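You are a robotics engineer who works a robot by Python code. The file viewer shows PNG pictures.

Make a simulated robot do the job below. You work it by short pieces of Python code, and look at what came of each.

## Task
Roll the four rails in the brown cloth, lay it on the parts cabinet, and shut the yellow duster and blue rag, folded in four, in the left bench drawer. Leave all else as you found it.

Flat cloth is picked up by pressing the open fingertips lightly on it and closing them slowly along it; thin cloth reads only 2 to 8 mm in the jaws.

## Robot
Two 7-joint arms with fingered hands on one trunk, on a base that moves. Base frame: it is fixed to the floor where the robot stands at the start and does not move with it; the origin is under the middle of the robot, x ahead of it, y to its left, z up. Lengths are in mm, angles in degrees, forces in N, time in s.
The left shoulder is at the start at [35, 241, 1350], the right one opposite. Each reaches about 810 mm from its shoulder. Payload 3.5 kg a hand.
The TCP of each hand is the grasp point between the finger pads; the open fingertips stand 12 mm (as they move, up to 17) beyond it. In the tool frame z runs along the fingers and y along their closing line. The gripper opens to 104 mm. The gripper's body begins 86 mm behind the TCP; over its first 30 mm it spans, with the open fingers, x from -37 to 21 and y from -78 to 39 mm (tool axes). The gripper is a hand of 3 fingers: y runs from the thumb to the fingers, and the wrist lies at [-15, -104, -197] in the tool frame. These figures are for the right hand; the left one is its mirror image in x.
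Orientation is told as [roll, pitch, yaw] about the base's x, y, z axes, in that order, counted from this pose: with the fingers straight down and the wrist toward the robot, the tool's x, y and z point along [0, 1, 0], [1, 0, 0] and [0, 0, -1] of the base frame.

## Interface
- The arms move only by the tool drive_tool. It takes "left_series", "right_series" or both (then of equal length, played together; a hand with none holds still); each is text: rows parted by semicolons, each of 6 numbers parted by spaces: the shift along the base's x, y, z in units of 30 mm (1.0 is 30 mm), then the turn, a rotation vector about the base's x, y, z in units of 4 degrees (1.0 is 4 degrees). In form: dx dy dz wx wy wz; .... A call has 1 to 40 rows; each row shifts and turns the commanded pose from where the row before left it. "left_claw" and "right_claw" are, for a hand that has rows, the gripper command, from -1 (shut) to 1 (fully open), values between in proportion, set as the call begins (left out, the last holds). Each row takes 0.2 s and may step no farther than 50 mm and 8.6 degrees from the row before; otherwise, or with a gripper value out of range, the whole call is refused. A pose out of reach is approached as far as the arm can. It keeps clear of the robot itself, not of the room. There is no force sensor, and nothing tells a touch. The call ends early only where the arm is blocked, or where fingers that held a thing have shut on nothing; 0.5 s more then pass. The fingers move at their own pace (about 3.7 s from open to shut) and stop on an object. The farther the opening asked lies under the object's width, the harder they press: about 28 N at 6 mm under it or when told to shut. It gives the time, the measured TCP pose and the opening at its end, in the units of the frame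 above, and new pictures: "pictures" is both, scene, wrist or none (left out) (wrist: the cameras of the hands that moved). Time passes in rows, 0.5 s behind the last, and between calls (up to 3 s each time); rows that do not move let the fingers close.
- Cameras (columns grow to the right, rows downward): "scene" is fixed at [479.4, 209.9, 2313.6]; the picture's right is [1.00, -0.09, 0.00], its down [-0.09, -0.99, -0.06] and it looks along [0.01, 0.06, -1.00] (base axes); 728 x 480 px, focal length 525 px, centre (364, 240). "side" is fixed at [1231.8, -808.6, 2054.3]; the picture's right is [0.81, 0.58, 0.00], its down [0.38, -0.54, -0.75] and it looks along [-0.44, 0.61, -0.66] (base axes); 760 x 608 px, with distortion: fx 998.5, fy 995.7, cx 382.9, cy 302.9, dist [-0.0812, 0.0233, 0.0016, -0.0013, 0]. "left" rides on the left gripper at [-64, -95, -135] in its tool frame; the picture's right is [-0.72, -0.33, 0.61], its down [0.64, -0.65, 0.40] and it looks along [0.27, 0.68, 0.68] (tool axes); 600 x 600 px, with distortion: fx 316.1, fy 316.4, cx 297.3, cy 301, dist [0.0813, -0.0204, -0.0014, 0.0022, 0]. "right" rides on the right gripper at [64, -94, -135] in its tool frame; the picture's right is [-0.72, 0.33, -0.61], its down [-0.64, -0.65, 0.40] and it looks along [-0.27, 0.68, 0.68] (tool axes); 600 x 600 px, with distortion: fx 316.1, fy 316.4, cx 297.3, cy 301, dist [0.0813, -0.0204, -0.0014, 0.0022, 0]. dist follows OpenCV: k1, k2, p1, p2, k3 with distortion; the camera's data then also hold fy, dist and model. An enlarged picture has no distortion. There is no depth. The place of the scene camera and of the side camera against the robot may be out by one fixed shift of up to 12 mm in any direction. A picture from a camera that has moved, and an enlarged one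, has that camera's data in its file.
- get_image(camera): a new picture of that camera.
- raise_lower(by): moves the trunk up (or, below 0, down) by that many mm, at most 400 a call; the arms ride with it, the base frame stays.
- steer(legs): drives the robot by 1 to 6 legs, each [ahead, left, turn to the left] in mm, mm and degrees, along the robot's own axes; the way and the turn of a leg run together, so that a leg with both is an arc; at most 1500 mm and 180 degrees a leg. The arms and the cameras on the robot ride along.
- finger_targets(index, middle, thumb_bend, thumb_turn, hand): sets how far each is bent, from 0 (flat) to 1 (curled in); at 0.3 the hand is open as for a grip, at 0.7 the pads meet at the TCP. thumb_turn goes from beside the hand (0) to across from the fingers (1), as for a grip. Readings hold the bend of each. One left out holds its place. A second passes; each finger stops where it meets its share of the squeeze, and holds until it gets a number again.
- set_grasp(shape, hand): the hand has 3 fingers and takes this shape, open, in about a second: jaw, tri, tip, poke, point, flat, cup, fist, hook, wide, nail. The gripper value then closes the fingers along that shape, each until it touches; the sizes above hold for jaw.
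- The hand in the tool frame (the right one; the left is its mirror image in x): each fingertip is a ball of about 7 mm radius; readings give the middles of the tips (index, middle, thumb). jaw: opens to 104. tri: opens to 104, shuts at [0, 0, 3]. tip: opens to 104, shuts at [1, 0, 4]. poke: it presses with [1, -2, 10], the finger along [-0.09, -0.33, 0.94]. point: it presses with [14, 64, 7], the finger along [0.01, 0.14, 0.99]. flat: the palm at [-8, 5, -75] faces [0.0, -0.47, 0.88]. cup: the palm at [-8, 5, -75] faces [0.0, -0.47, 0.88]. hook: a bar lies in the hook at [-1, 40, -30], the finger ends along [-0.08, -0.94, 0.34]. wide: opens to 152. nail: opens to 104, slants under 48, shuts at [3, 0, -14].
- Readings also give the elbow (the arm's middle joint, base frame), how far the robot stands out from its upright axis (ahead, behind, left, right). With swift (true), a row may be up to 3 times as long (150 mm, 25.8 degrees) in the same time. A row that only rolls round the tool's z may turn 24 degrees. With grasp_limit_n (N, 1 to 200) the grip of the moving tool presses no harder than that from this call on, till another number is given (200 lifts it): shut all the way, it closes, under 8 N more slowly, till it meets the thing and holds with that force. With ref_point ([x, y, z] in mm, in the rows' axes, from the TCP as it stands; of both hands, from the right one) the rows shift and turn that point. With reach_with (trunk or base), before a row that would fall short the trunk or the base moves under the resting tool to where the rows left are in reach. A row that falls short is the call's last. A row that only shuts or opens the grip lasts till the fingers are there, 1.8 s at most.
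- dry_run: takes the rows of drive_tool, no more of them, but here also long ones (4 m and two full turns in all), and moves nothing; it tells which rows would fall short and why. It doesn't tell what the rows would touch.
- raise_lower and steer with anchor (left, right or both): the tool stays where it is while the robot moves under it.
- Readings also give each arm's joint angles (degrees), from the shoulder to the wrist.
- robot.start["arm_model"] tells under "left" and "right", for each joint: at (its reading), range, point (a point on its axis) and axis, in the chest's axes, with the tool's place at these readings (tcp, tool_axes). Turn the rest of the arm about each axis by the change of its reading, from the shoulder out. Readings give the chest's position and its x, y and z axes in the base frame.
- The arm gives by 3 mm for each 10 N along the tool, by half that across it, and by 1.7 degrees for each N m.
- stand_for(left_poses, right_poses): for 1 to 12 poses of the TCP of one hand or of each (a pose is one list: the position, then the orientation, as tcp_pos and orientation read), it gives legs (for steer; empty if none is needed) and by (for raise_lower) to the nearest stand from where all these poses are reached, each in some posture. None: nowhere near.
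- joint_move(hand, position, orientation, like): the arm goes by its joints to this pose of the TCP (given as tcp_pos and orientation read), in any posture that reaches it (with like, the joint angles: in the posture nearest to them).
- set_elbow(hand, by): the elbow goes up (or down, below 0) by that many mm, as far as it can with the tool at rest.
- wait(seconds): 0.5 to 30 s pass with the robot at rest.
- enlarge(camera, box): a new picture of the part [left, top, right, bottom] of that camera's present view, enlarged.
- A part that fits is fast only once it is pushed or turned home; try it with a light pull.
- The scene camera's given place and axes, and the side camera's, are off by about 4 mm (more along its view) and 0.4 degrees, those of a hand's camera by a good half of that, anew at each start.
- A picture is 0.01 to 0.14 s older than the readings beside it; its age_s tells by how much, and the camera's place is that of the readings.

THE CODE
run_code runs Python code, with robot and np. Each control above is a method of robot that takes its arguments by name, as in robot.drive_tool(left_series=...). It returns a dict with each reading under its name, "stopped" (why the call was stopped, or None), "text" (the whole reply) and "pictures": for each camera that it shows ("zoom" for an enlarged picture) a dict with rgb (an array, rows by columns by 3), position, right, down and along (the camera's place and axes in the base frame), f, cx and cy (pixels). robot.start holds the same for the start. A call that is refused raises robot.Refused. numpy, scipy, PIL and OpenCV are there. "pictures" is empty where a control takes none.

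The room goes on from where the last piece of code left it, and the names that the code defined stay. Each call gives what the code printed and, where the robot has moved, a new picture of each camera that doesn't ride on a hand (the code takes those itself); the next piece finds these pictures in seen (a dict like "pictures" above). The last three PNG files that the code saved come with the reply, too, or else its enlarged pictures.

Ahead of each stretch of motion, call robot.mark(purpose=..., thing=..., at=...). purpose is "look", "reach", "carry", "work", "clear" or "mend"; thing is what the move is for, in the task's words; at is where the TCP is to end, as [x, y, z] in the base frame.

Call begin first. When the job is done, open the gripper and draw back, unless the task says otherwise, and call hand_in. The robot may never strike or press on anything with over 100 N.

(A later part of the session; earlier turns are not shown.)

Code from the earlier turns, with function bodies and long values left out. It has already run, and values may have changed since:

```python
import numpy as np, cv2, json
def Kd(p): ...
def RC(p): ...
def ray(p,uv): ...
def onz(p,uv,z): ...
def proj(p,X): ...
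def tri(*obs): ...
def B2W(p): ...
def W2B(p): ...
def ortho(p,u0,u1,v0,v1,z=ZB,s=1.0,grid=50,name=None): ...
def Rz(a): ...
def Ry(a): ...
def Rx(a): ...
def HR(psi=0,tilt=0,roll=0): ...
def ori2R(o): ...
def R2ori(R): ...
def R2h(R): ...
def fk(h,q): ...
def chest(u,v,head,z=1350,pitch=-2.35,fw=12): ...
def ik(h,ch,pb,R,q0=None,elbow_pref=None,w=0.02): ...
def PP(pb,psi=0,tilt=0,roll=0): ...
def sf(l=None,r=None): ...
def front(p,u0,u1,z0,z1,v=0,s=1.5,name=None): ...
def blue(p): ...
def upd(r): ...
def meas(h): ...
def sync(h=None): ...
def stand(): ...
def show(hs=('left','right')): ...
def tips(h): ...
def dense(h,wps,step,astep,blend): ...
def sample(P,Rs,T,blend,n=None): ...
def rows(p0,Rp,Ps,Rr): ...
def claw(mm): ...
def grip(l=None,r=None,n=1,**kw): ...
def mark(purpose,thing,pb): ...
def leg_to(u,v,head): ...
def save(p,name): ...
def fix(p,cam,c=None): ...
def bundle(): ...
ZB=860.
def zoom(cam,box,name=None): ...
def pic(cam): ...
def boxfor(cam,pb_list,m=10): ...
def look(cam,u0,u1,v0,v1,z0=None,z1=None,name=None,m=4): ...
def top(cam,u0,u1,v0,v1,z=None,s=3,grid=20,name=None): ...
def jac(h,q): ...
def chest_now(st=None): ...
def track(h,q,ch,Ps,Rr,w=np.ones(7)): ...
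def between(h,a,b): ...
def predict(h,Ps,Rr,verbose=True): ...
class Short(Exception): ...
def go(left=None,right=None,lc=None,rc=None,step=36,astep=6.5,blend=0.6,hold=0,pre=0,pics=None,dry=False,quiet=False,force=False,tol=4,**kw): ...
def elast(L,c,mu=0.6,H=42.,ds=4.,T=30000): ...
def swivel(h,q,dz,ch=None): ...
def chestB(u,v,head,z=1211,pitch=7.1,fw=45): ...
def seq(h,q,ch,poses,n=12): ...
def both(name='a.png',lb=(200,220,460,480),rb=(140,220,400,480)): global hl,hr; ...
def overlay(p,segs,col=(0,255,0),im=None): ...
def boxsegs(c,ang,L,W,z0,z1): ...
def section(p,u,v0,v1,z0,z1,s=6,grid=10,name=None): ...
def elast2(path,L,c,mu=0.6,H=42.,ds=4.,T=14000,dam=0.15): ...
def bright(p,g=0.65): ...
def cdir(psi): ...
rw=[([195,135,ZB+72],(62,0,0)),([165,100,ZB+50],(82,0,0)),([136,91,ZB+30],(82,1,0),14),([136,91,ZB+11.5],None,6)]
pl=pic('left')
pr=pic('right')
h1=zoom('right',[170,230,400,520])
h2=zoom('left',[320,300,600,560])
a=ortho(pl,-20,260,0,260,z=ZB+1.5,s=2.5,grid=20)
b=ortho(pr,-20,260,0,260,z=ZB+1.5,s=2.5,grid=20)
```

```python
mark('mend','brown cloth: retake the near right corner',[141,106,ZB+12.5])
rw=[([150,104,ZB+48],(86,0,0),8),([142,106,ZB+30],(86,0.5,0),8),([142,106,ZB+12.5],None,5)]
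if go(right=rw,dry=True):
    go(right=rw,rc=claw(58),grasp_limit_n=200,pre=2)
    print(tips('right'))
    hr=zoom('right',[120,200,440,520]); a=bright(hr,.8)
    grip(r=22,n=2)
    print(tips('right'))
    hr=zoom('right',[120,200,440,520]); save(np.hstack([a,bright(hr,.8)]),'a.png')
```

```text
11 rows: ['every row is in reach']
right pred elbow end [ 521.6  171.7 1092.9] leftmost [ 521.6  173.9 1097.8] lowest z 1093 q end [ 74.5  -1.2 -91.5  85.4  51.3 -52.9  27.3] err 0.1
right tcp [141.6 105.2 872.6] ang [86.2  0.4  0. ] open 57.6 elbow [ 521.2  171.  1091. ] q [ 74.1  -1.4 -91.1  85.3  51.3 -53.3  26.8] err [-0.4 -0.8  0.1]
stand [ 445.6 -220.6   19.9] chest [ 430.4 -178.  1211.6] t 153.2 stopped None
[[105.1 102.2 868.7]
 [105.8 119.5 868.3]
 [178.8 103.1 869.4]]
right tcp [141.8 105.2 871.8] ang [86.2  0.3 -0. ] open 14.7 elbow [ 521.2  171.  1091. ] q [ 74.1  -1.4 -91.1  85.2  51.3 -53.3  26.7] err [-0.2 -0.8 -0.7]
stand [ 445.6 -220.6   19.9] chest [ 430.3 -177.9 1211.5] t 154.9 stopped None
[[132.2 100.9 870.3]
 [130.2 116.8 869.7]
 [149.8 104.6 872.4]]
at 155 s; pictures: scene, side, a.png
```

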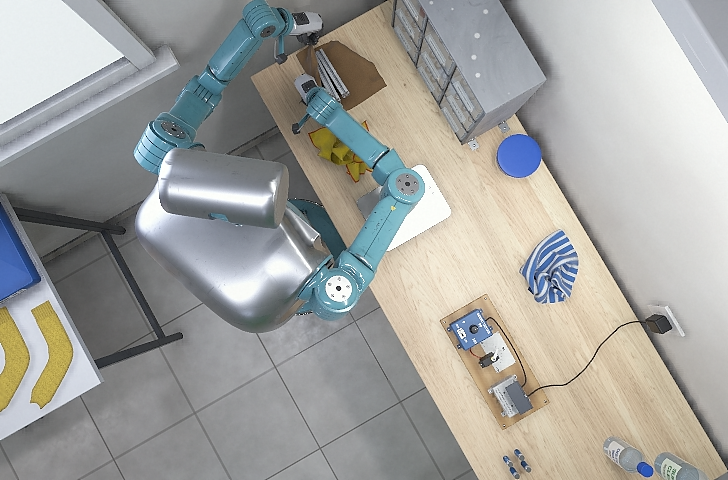

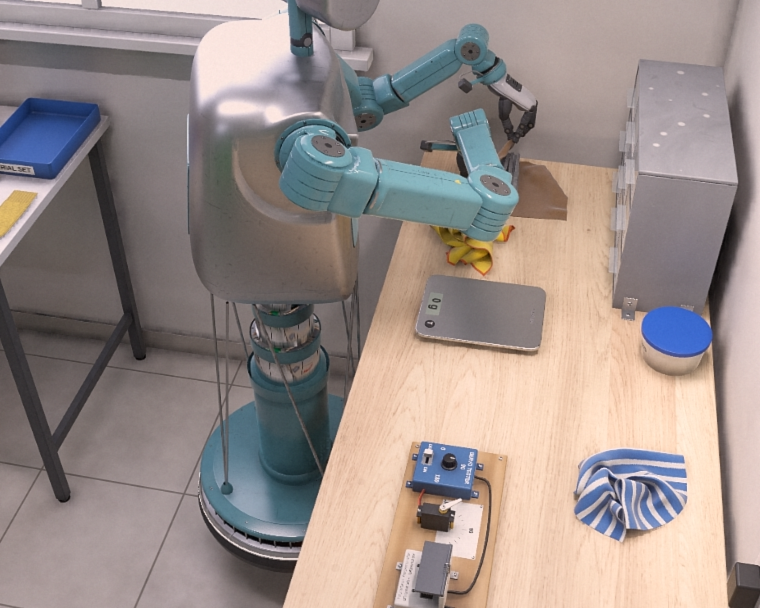

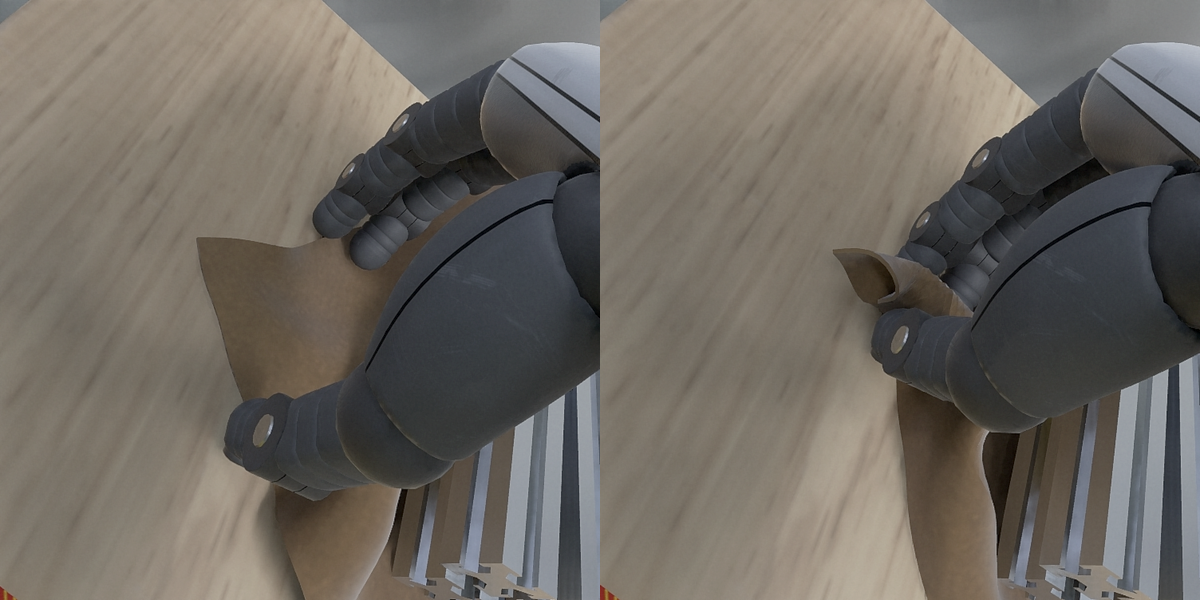

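```python
grip(r=0,n=1)
print(tips('right'))
hr=zoom('right',[120,200,440,520]); a=bright(hr,.8)
mark('work','brown cloth: turn the near end over the rails',[186,186,ZB+68])
go(right=[([146,106,ZB+26],None,6),([168,116,ZB+58],(86,0,0),12)])
print(tips('right'))
hr=zoom('right',[120,200,440,520]); save(np.hstack([a,bright(hr,.8)]),'a.png')
save(bright(pic('left'),.8),'b.png')
```

```text
right tcp [141.5 105.4 872.2] ang [86.2  0.3 -0. ] open 5.4 elbow [ 520.8  170.1 1091. ] q [ 74.1  -1.4 -91.1  85.2  51.3 -53.3  26.7] err [-0.5 -0.6 -0.3]
stand [ 445.6 -220.6   19.9] chest [ 430.3 -177.9 1211.5] t 156.2 stopped None
[[133.4 100.2 868.9]
 [136.1 116.5 870.3]
 [147.7 105.  871.5]]
right tcp [166.2 115.5 918. ] ang [86.1  0.3  0.1] open 0.0 elbow [ 543.7  191.6 1116. ] q [ 79.1   4.  -88.4  94.2  55.5 -57.8  28.3] err [-1.8 -0.5  0. ]
stand [ 445.6 -220.6   19.9] chest [ 430.3 -177.7 1210.9] t 158.4 stopped None
[[158.3 108.9 914.8]
 [161.3 128.  914.1]
 [171.  116.3 917. ]]
at 159 s; pictures: scene, side, a.png, b.png
```

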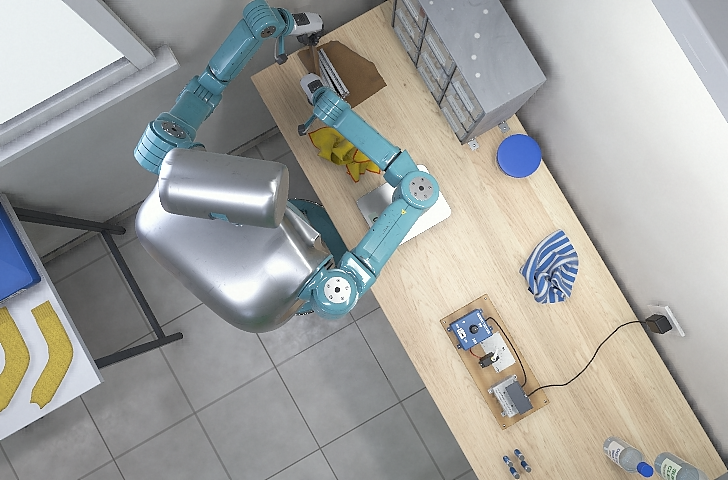

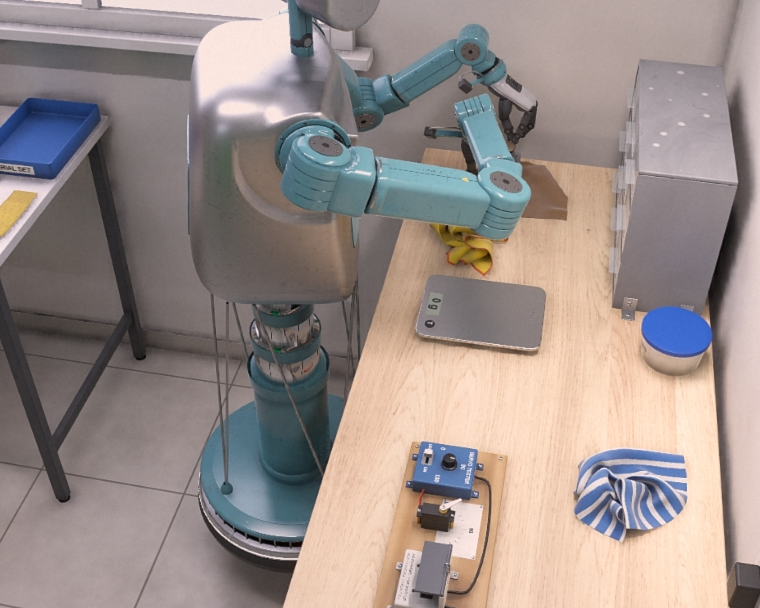

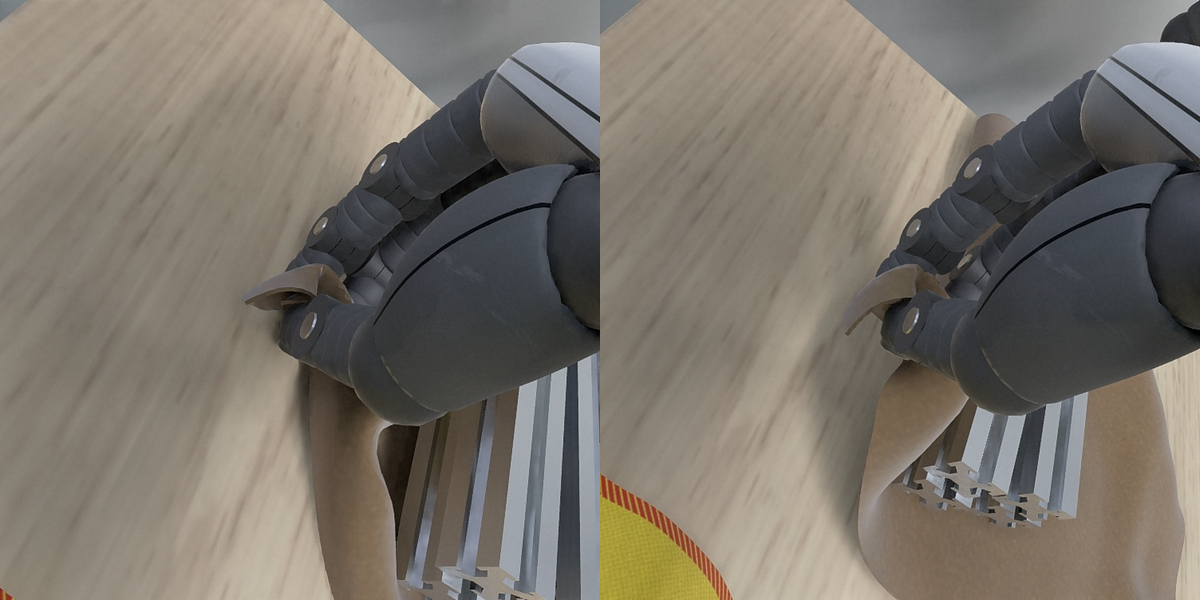

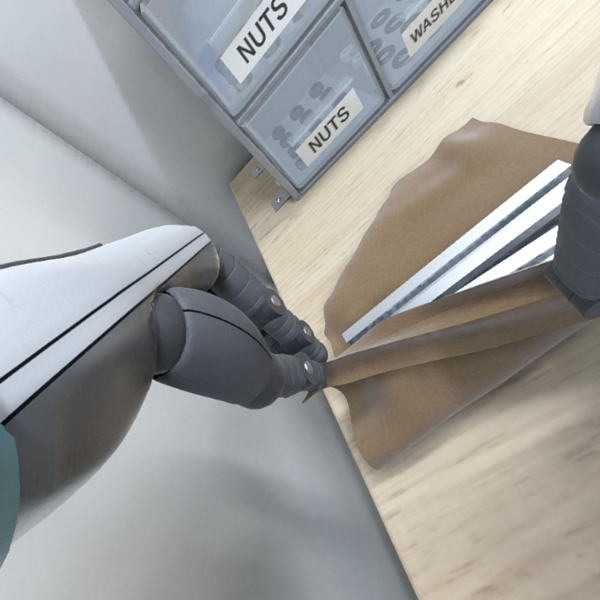

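```python
lw=[([30,182,ZB+70],(0,0,0),4),([32,190,ZB+67],None,4),([33,207,ZB+62],None,6)]
rw=[([172,150,ZB+74],(86,0,8),10),([178,180,ZB+70],(86,0,18),10),([179,207,ZB+63],(86,0,25),10)]
if go(left=lw,right=rw,dry=True):
    go(left=lw,right=rw)
    print(tips('left'),tips('right'))
    pl=pic('left'); pr=pic('right'); save(np.hstack([bright(pl,.8),bright(pr,.8)]),'a.png')
    top('scene',-20,260,100,350,ZB+41.5,3,name='b.png'); look('side',0,240,100,300,ZB,ZB+60,'c.png')
```

```text
12 rows: ['every row is in reach']
left pred elbow end [  39.9 -134.7  972.6] leftmost [  32.8 -150.8  970.8] lowest z 969 q end [ 34.4  22.6  -9.7 105.3  32.1 -89.7  -1.4] err 0.0
right pred elbow end [ 548.   188.6 1103.4] leftmost [ 545.9  192.7 1116.8] lowest z 1103 q end [ 75.3   4.3 -73.9  60.3  96.8 -60.3 -13.5] err 0.1
left tcp [ 33.4 207.6 921.5] ang [-0.1 -0.1 -0.1] open 0.0 elbow [  43.4 -132.5  972. ] q [ 34.4  21.7  -9.  104.9  31.6 -90.1  -2.2] err [ 0.4  0.6 -0.5]
right tcp [178.2 205.7 922.8] ang [86.1  0.1 25. ] open 0.0 elbow [ 547.4  187.7 1102. ] q [ 74.9   4.1 -73.5  60.1  96.4 -60.5 -13.8] err [-0.8 -1.3 -0.2]
stand [ 445.6 -220.6   19.9] chest [ 430.4 -178.  1211.5] t 162.4 stopped None
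[[ 40.  209.6 918. ]
 [ 23.6 208.3 918.9]
 [ 33.2 200.6 918.3]] [[170.3 198.3 922.8]
 [173.1 215.3 914.2]
 [182.9 205.9 921.4]]
at 162 s; pictures: scene, side, a.png, b.png, c.png
```

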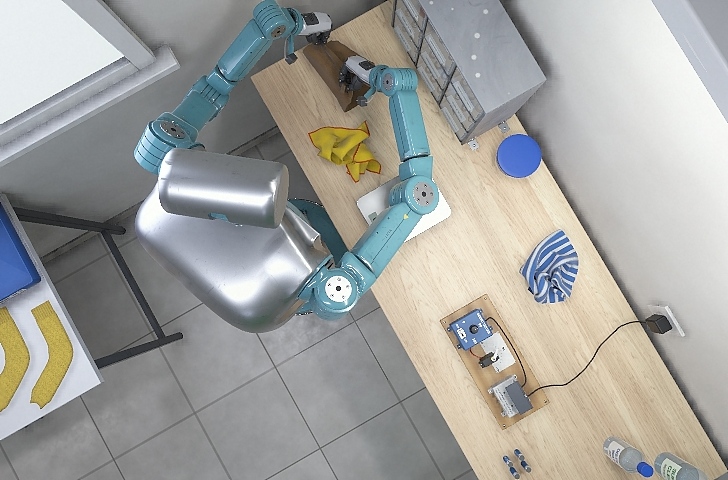

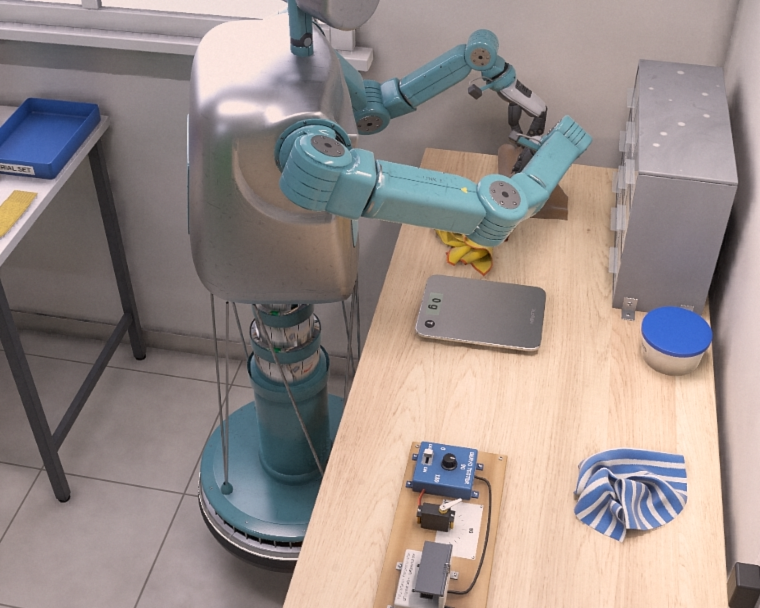

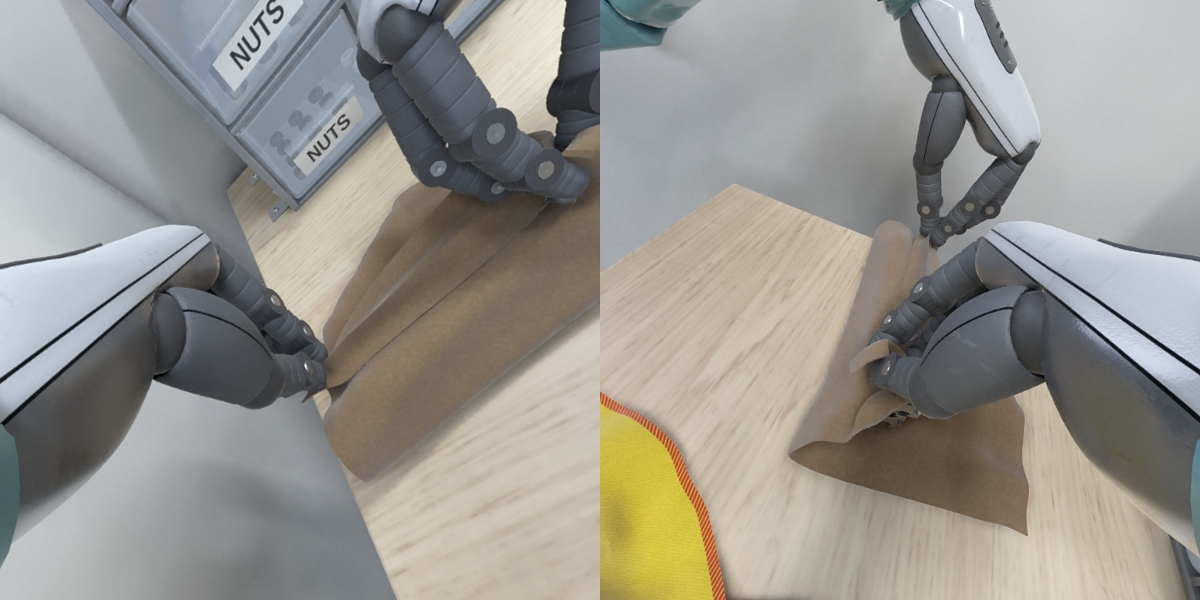

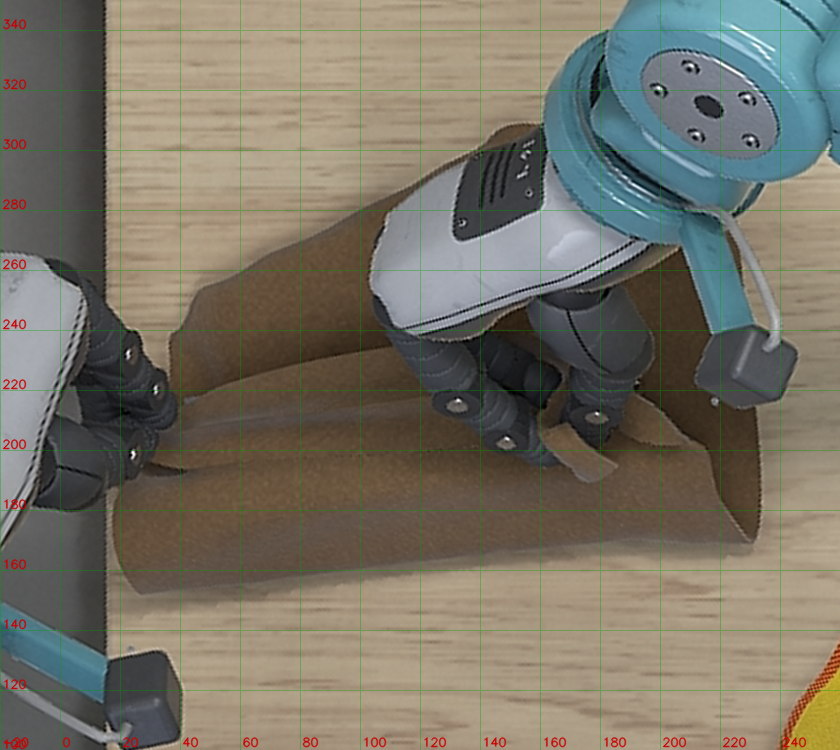

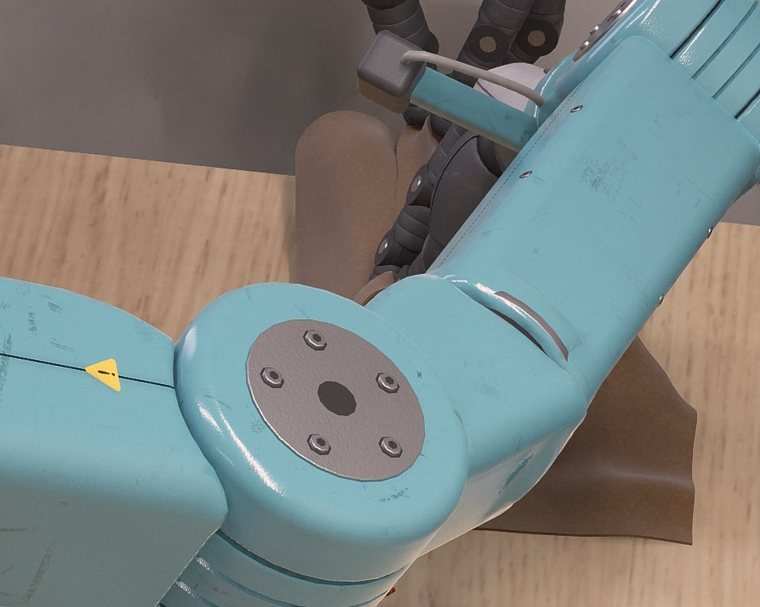

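```python
h3=zoom('right',[170,310,390,510]); save(bright(h3,.55),'a.png')
section(h3,187,140,260,845,935,s=6,name='b.png')
print(W2B(h3['position']))
```

```text
[ 273.1  196.1 1072.9]
at 162 s; pictures: a.png, b.png
```

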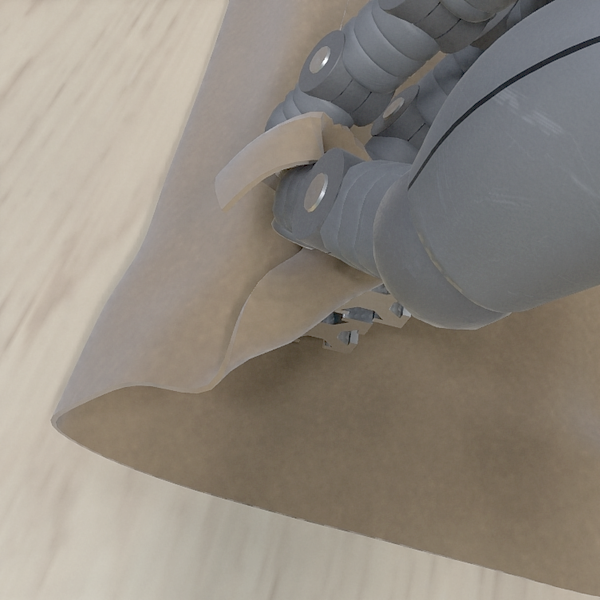

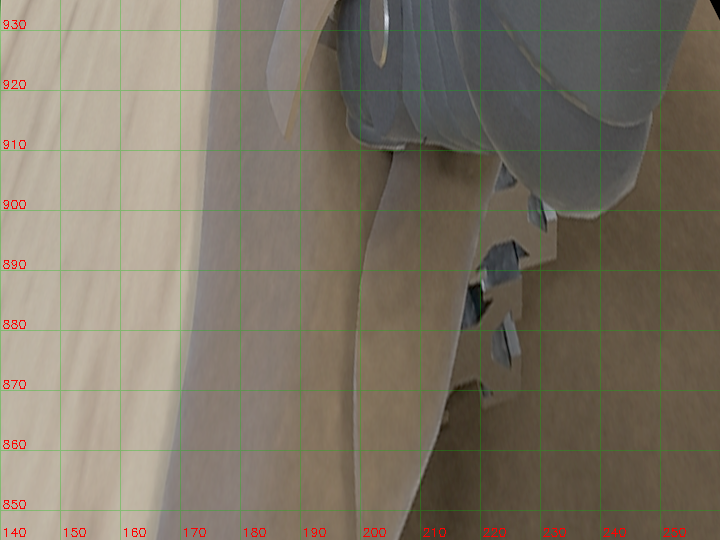

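```python
mark('work','brown cloth: lay the near end on the rails',[33,215,ZB+62])
go(left=[([36,216,ZB+61],None,1.5)],right=[([179,214,ZB+63],None,1.5)],lc=claw(34),rc=claw(40),blend=0)
print(tips('left'),tips('right'))
pl=pic('left'); pr=pic('right'); save(np.hstack([bright(pl,.8),bright(pr,.8)]),'a.png')
top('scene',-20,260,100,350,ZB+41.5,3,name='b.png')
```

```text
left tcp [ 35.3 216.2 920.5] ang [-0.1 -0.1 -0.1] open 35.2 elbow [  45.4 -125.7  974. ] q [ 35.6  21.   -9.9 103.1  30.9 -89.4  -2.2] err [-0.7  0.2 -0.5]
right tcp [178.4 213.1 922.9] ang [86.  -0.  24.8] open 41.6 elbow [ 543.9  187.1 1104. ] q [ 75.2   3.5 -73.   58.   96.7 -61.2 -15.2] err [-0.6 -0.9 -0.1]
stand [ 445.6 -220.6   19.9] chest [ 430.3 -177.9 1211.5] t 164.1 stopped None
[[ 41.1 239.7 916. ]
 [ 24.5 240.3 916.4]
 [ 35.3 190.7 918.1]] [[151.7 207.7 921.7]
 [151.3 223.8 915.7]
 [206.3 209.6 920.3]]
at 165 s; pictures: scene, side, a.png, b.png
```

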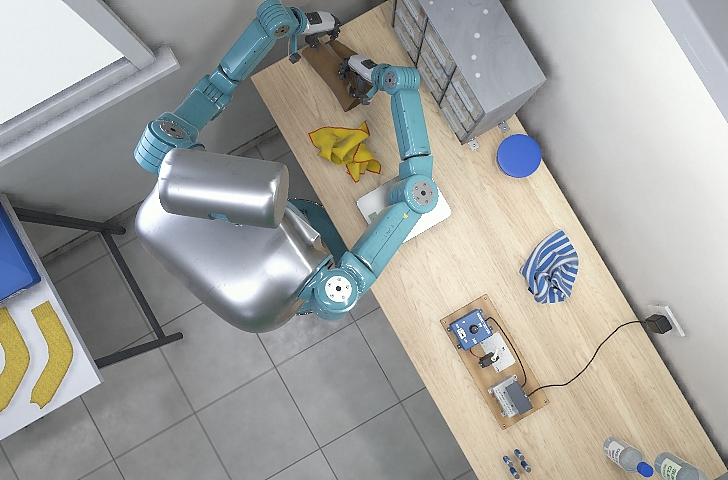

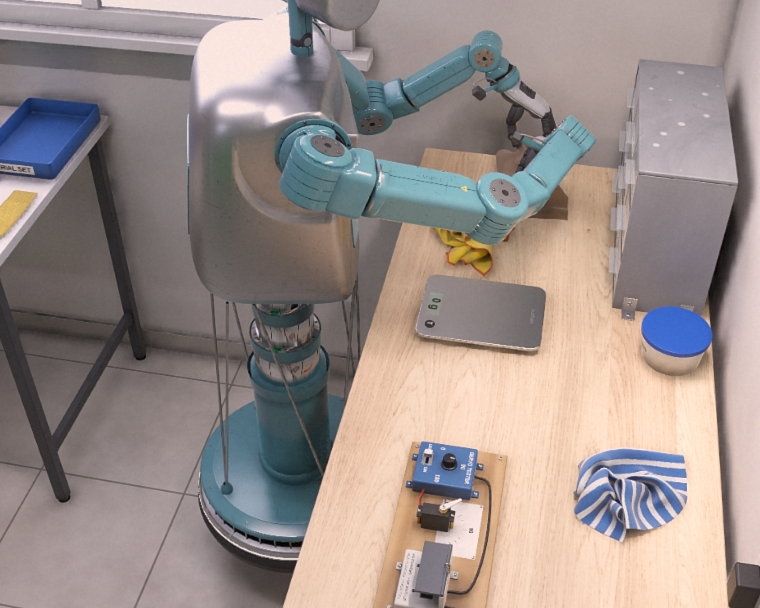

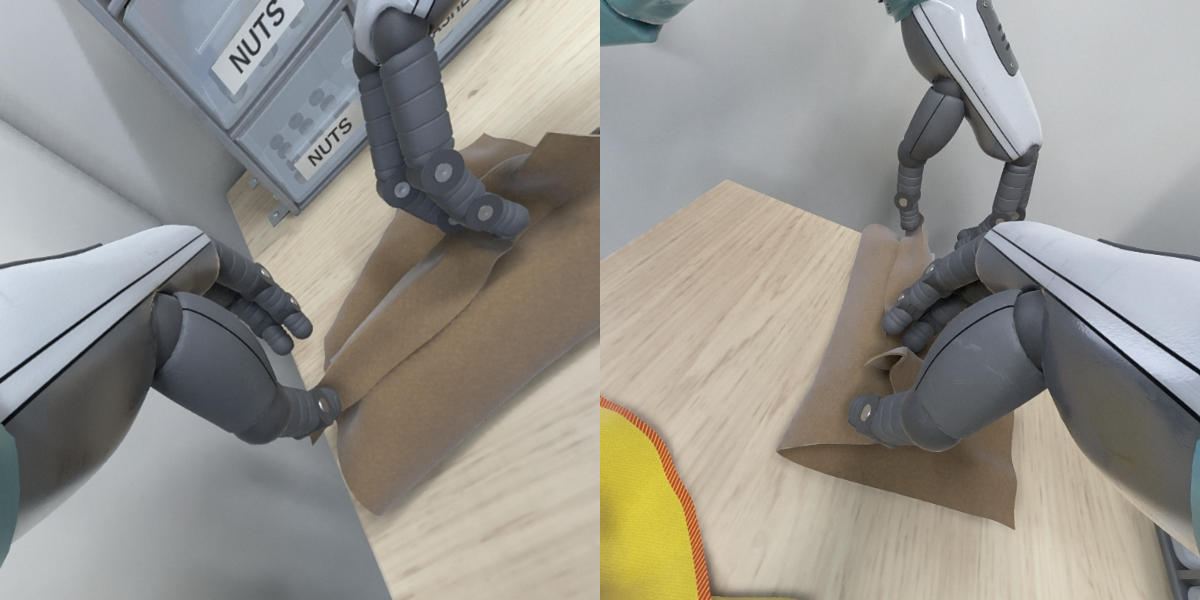

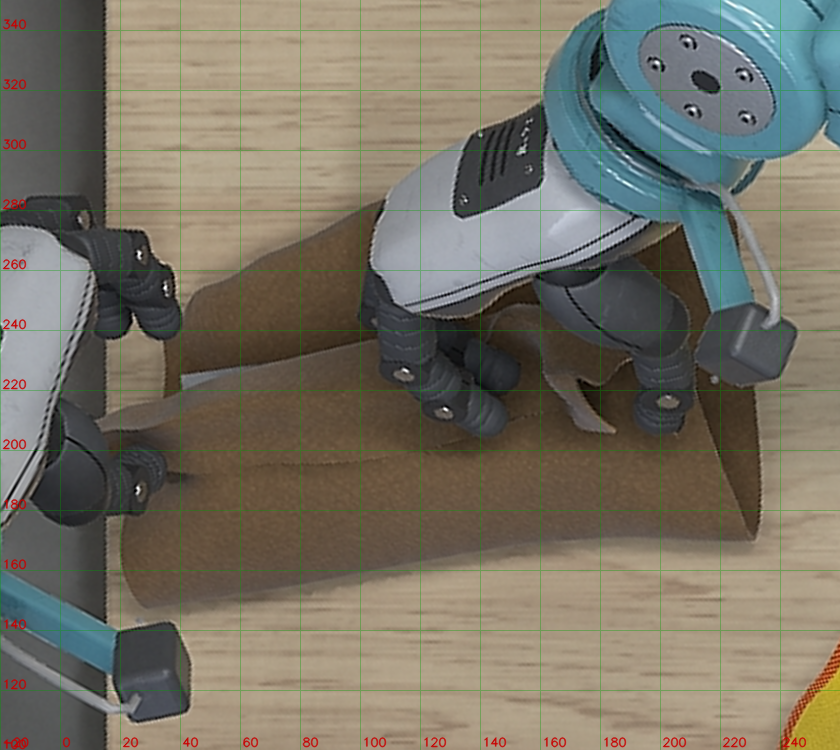

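```python
lw=[([50,206,ZB+64],None,8),([66,205,ZB+58],(-4,1,0),8),([66,207,ZB+57.5],None,2),([64,262,ZB+57.5],None,9),([63,285,ZB+48],None,9)]
rw=[([174,196,ZB+71],(86,0,18),9),([160,180,ZB+63],(86,2,10),9),([160,183,ZB+59.5],None,2),([159,238,ZB+59.5],None,9),([158,262,ZB+50],None,9)]
if go(left=lw,right=rw,dry=True):
    go(left=lw,right=rw,blend=0.4)
    print(tips('left'),tips('right'))
    pl=pic('left'); pr=pic('right'); save(np.hstack([bright(pl,.8),bright(pr,.8)]),'a.png')
    top('scene',-20,260,100,350,ZB+41.5,3,name='b.png')
```

```text
18 rows: ['every row is in reach']
left pred elbow end [ 66.3 -76.6 991.2] leftmost [  46.1 -127.2  972.8] lowest z 964 q end [ 44.2  14.3 -15.9  87.   28.4 -81.3  -6.4] err 0.1
right pred elbow end [ 524.2  182.9 1117.1] leftmost [ 524.2  182.9 1117.1] lowest z 1105 q end [ 78.   -0.2 -76.5  51.7  89.2 -54.  -20.5] err 0.3
left tcp [ 62.5 284.5 907.4] ang [-4.   0.8 -0. ] open 35.2 elbow [ 65.3 -76.6 992. ] q [ 44.3  14.5 -16.2  86.9  28.6 -81.2  -6.2] err [-0.5 -0.5 -0.6]
right tcp [157.6 261.1 909.7] ang [86.2  2.  10.4] open 41.6 elbow [ 523.   182.3 1117. ] q [ 77.9  -0.5 -76.2  51.2  89.4 -54.4 -21. ] err [-0.4 -0.9 -0.3]
stand [ 445.6 -220.6   19.9] chest [ 430.2 -177.9 1211.6] t 172.4 stopped None
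[[ 69.9 307.7 903.2]
 [ 53.4 309.4 903.7]
 [ 60.7 259.1 904.6]] [[131.  256.1 907.7]
 [130.4 273.2 905.8]
 [185.5 258.3 905.8]]
at 173 s; pictures: scene, side, a.png, b.png
```

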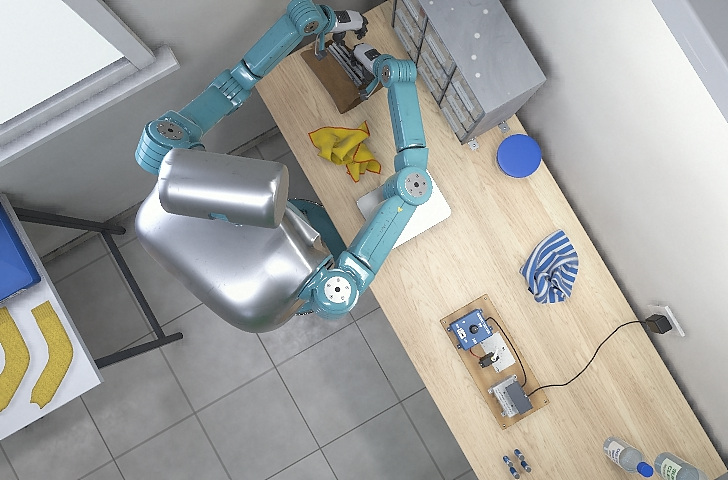

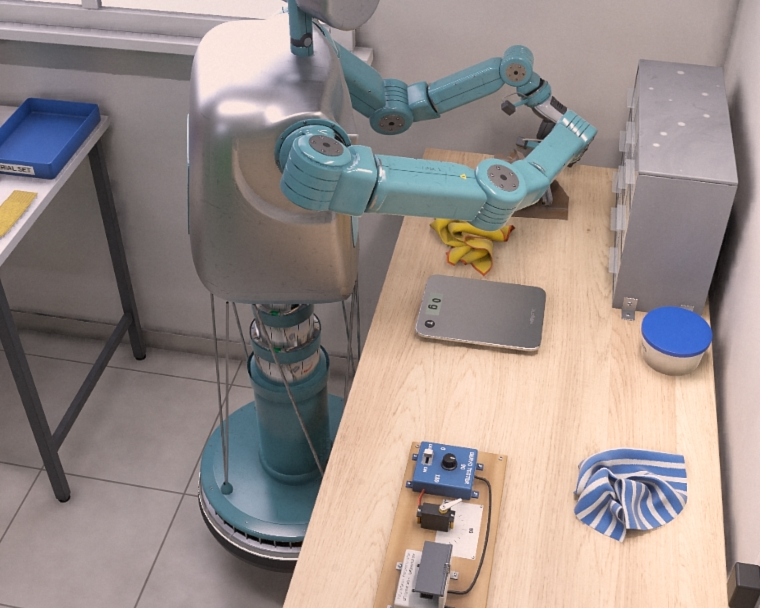

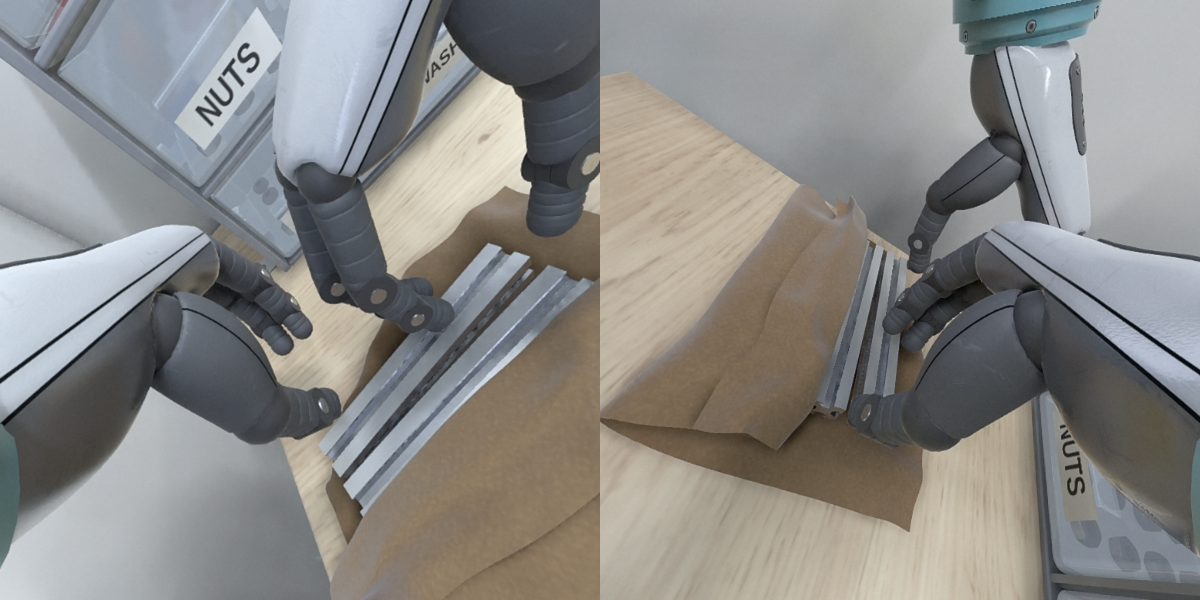

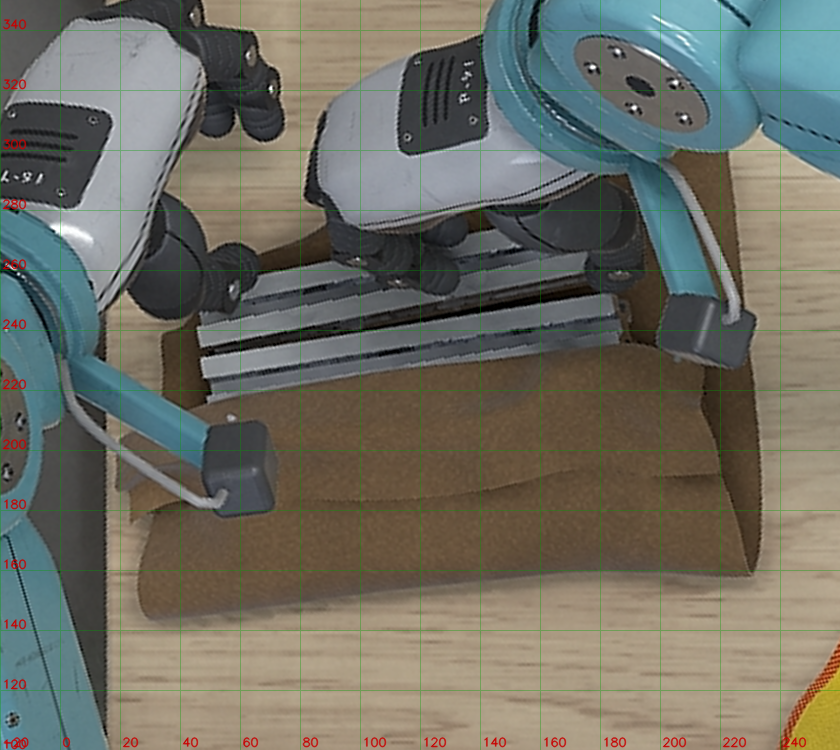

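```python
h3=zoom('right',[160,330,330,500]); h4=zoom('left',[300,200,600,540])
save(np.hstack([bright(h3,.6),bright(h4,.7)]),'a.png')
section(h3,187,170,300,845,925,s=6,name='b.png')
print(W2B(h3['position']),W2B(h4['position']))
look('side',0,240,140,330,ZB,ZB+60,'c.png')
```

```text
[ 254.6  213.  1051.1] [ 122.5  181.9 1041.8]
at 173 s; pictures: a.png, b.png, c.png
```

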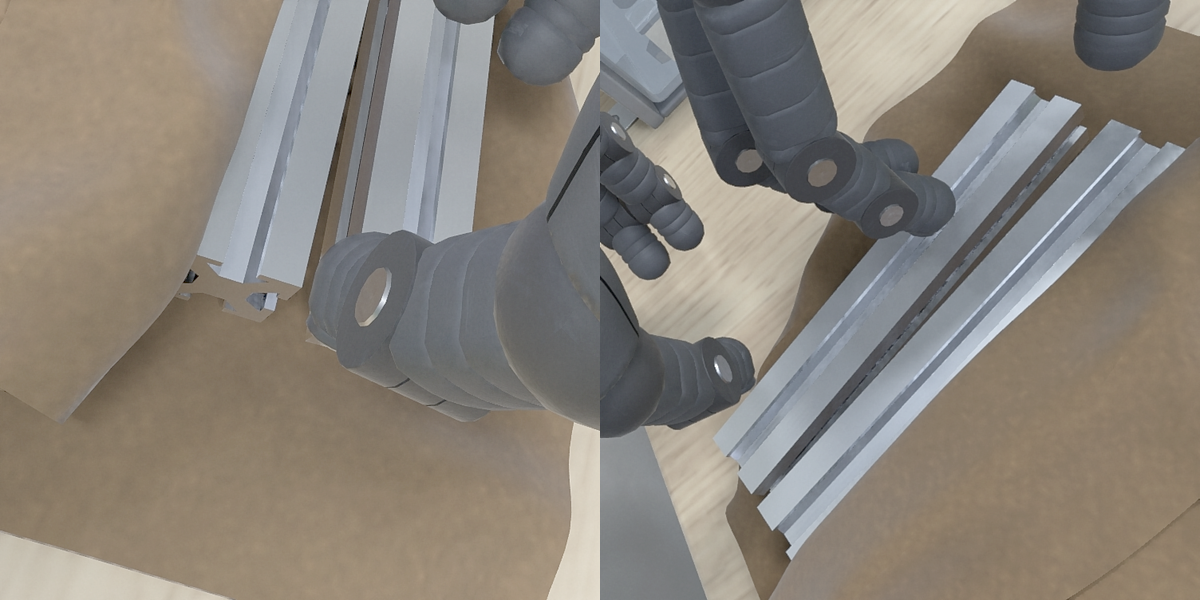

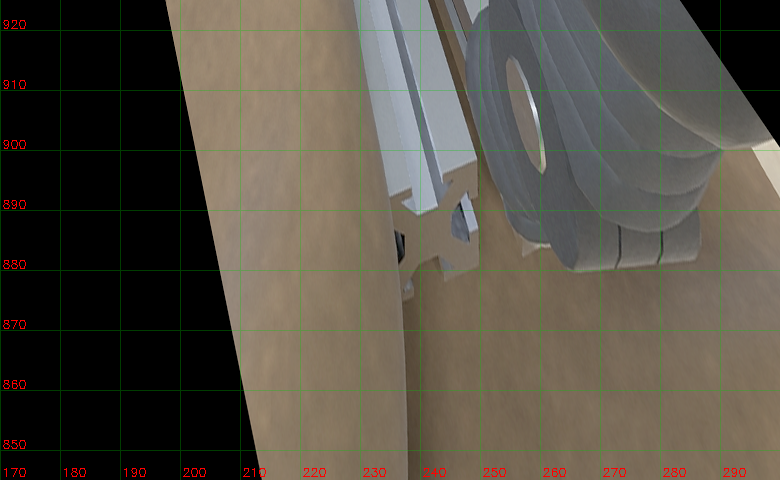

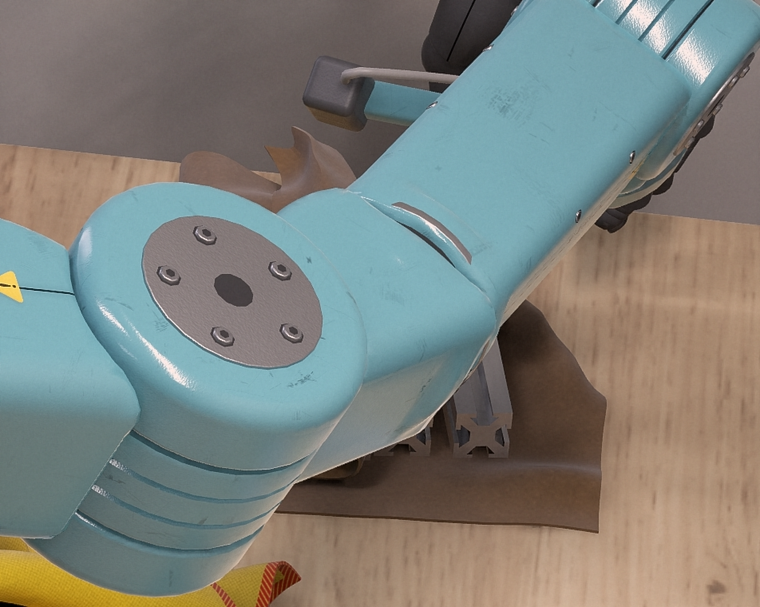

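```python
mark('mend','brown cloth: draw the flap back off the rails',[114,70,ZB+14])
lw=[([55,298,ZB+150],(0,0,0),30),([55,298,ZB+150],None,1)]
rw=[([158,250,ZB+68],(88,0,5),8),([135,215,ZB+70],(95,0,0),10),([114,201,ZB+60],(98,0,0),10),([114,201,ZB+38],None,7)]
lw=[([55,298,ZB+150],(0,0,0),25),([54,300,ZB+155],None,0.8)]
if go(left=lw,right=rw,dry=True):
    go(left=lw,right=rw,rc=claw(100),hold=1)
    print(tips('right'))
    pl=pic('left'); pr=pic('right'); save(np.hstack([bright(pl,.8),bright(pr,.8)]),'a.png')
    rw=[([114,180,ZB+37],None,8),([113,160,ZB+16],(95,0,0),8),([112,130,ZB+14.5],(92,0,0),10),([112,60,ZB+13],(90,0,0),12)]
    go(right=rw,dry=True)
```

```text
15 rows: ['every row is in reach']
left pred elbow end [  55.5  -29.2 1046. ] leftmost [  55.5  -29.2 1046. ] lowest z 994 q end [ 58.4  13.1 -15.7  85.6  28.2 -94.7  -0.6] err 0.3
right pred elbow end [ 485.4  161.4 1119.8] leftmost [ 485.4  161.4 1119.8] lowest z 1118 q end [ 78.6  -8.5 -82.6  53.4  82.2 -51.9 -21.5] err 0.2
left tcp [  53.9  300.  1015. ] ang [-0.1  0.2 -0.1] open 35.2 elbow [  55.4  -30.4 1046. ] q [ 58.2  13.3 -15.7  85.7  28.4 -94.4  -0.6] err [-0.1  0.   0. ]
right tcp [113.7 199.9 897.8] ang [97.8 -0.1  0.1] open 94.4 elbow [ 484.8  163.3 1128. ] q [ 80.6  -8.5 -86.6  53.1  86.1 -49.8 -21.1] err [-0.3 -1.1 -0.2]
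stand [ 445.6 -220.6   19.9] chest [ 430.3 -178.1 1212.2] t 175.8 stopped None
[[ 58.4 185.9 894.5]
 [ 55.8 202.8 893.4]
 [171.7 208.2 895.3]]
17 rows: ['every row is in reach']
right pred elbow end [ 481.3  155.1 1112.4] leftmost [ 481.3  155.1 1112.4] lowest z 1112 q end [ 78.3  -9.7 -97.4  80.5  54.8 -49.6  29.9] err 0.2
at 176 s; pictures: scene, side, a.png
```

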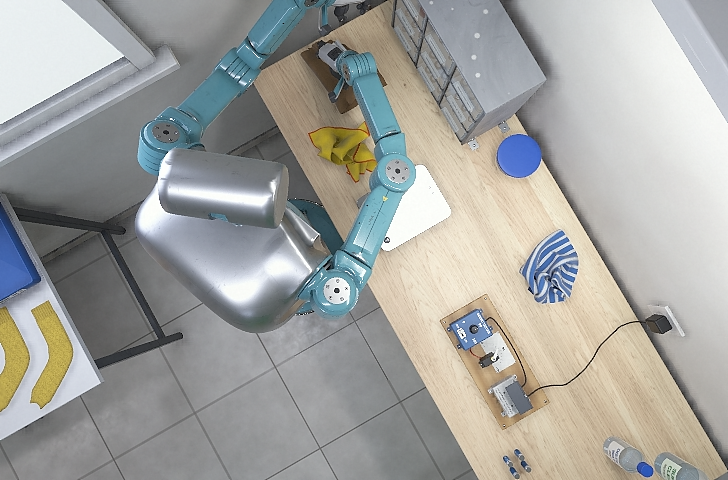

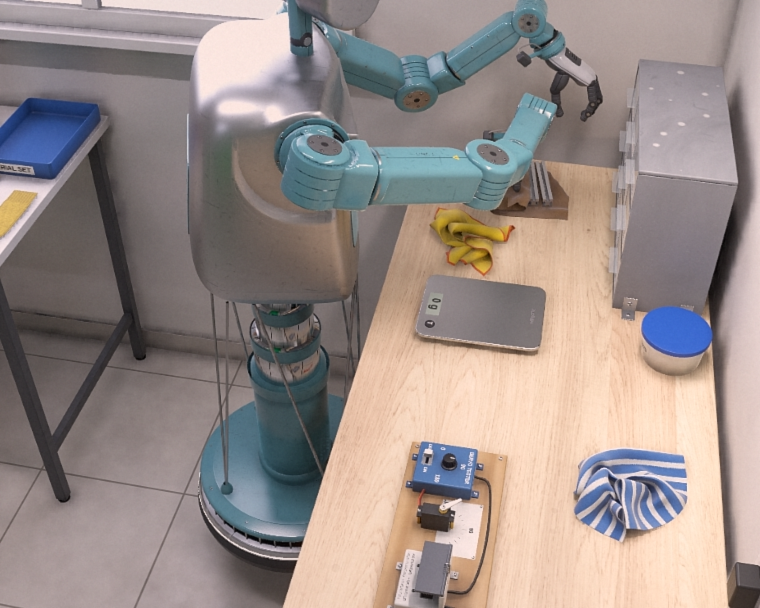

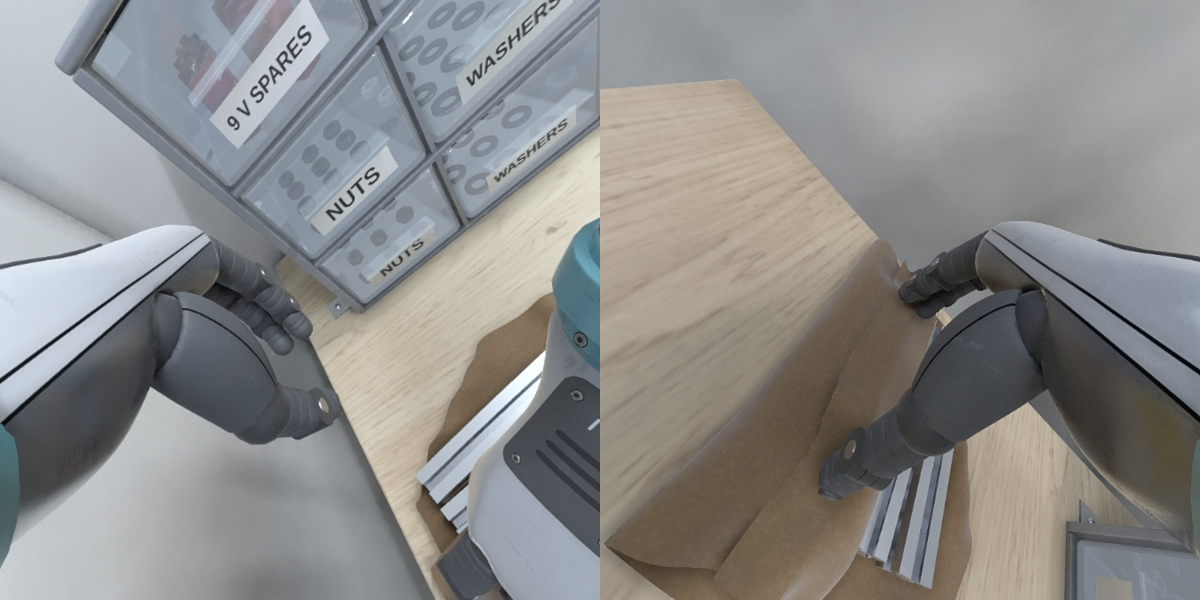

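```python
rw=[([114,172,ZB+36.5],None,8),([113,162,ZB+28],None,8),([113,155,ZB+15.5],(96,0,0),8),([112,125,ZB+14],(93,0,0),10),([112,95,ZB+13],(90,0,0),10)]
go(right=rw,blend=0.4,tol=6)
print(tips('right'))
pl=pic('left'); pr=pic('right'); save(np.hstack([bright(pl,.8),bright(pr,.8)]),'a.png')
top('scene',-20,260,0,350,ZB+11.5,2.5,name='b.png')
```

```text
right tcp [111.   94.1 873. ] ang [90.   0.2 -0.2] open 94.7 elbow [ 490.   157.7 1104. ] q [ 76.4  -7.9 -93.3  76.4  57.6 -49.6  20.7] err [-1.  -0.9  0. ]
stand [ 445.6 -220.6   19.9] chest [ 430.3 -177.9 1211.6] t 179.1 stopped None
[[ 54.3  87.8 870. ]
 [ 54.  104.9 868.9]
 [169.5  94.5 870.2]]
at 179 s; pictures: scene, side, a.png, b.png
```

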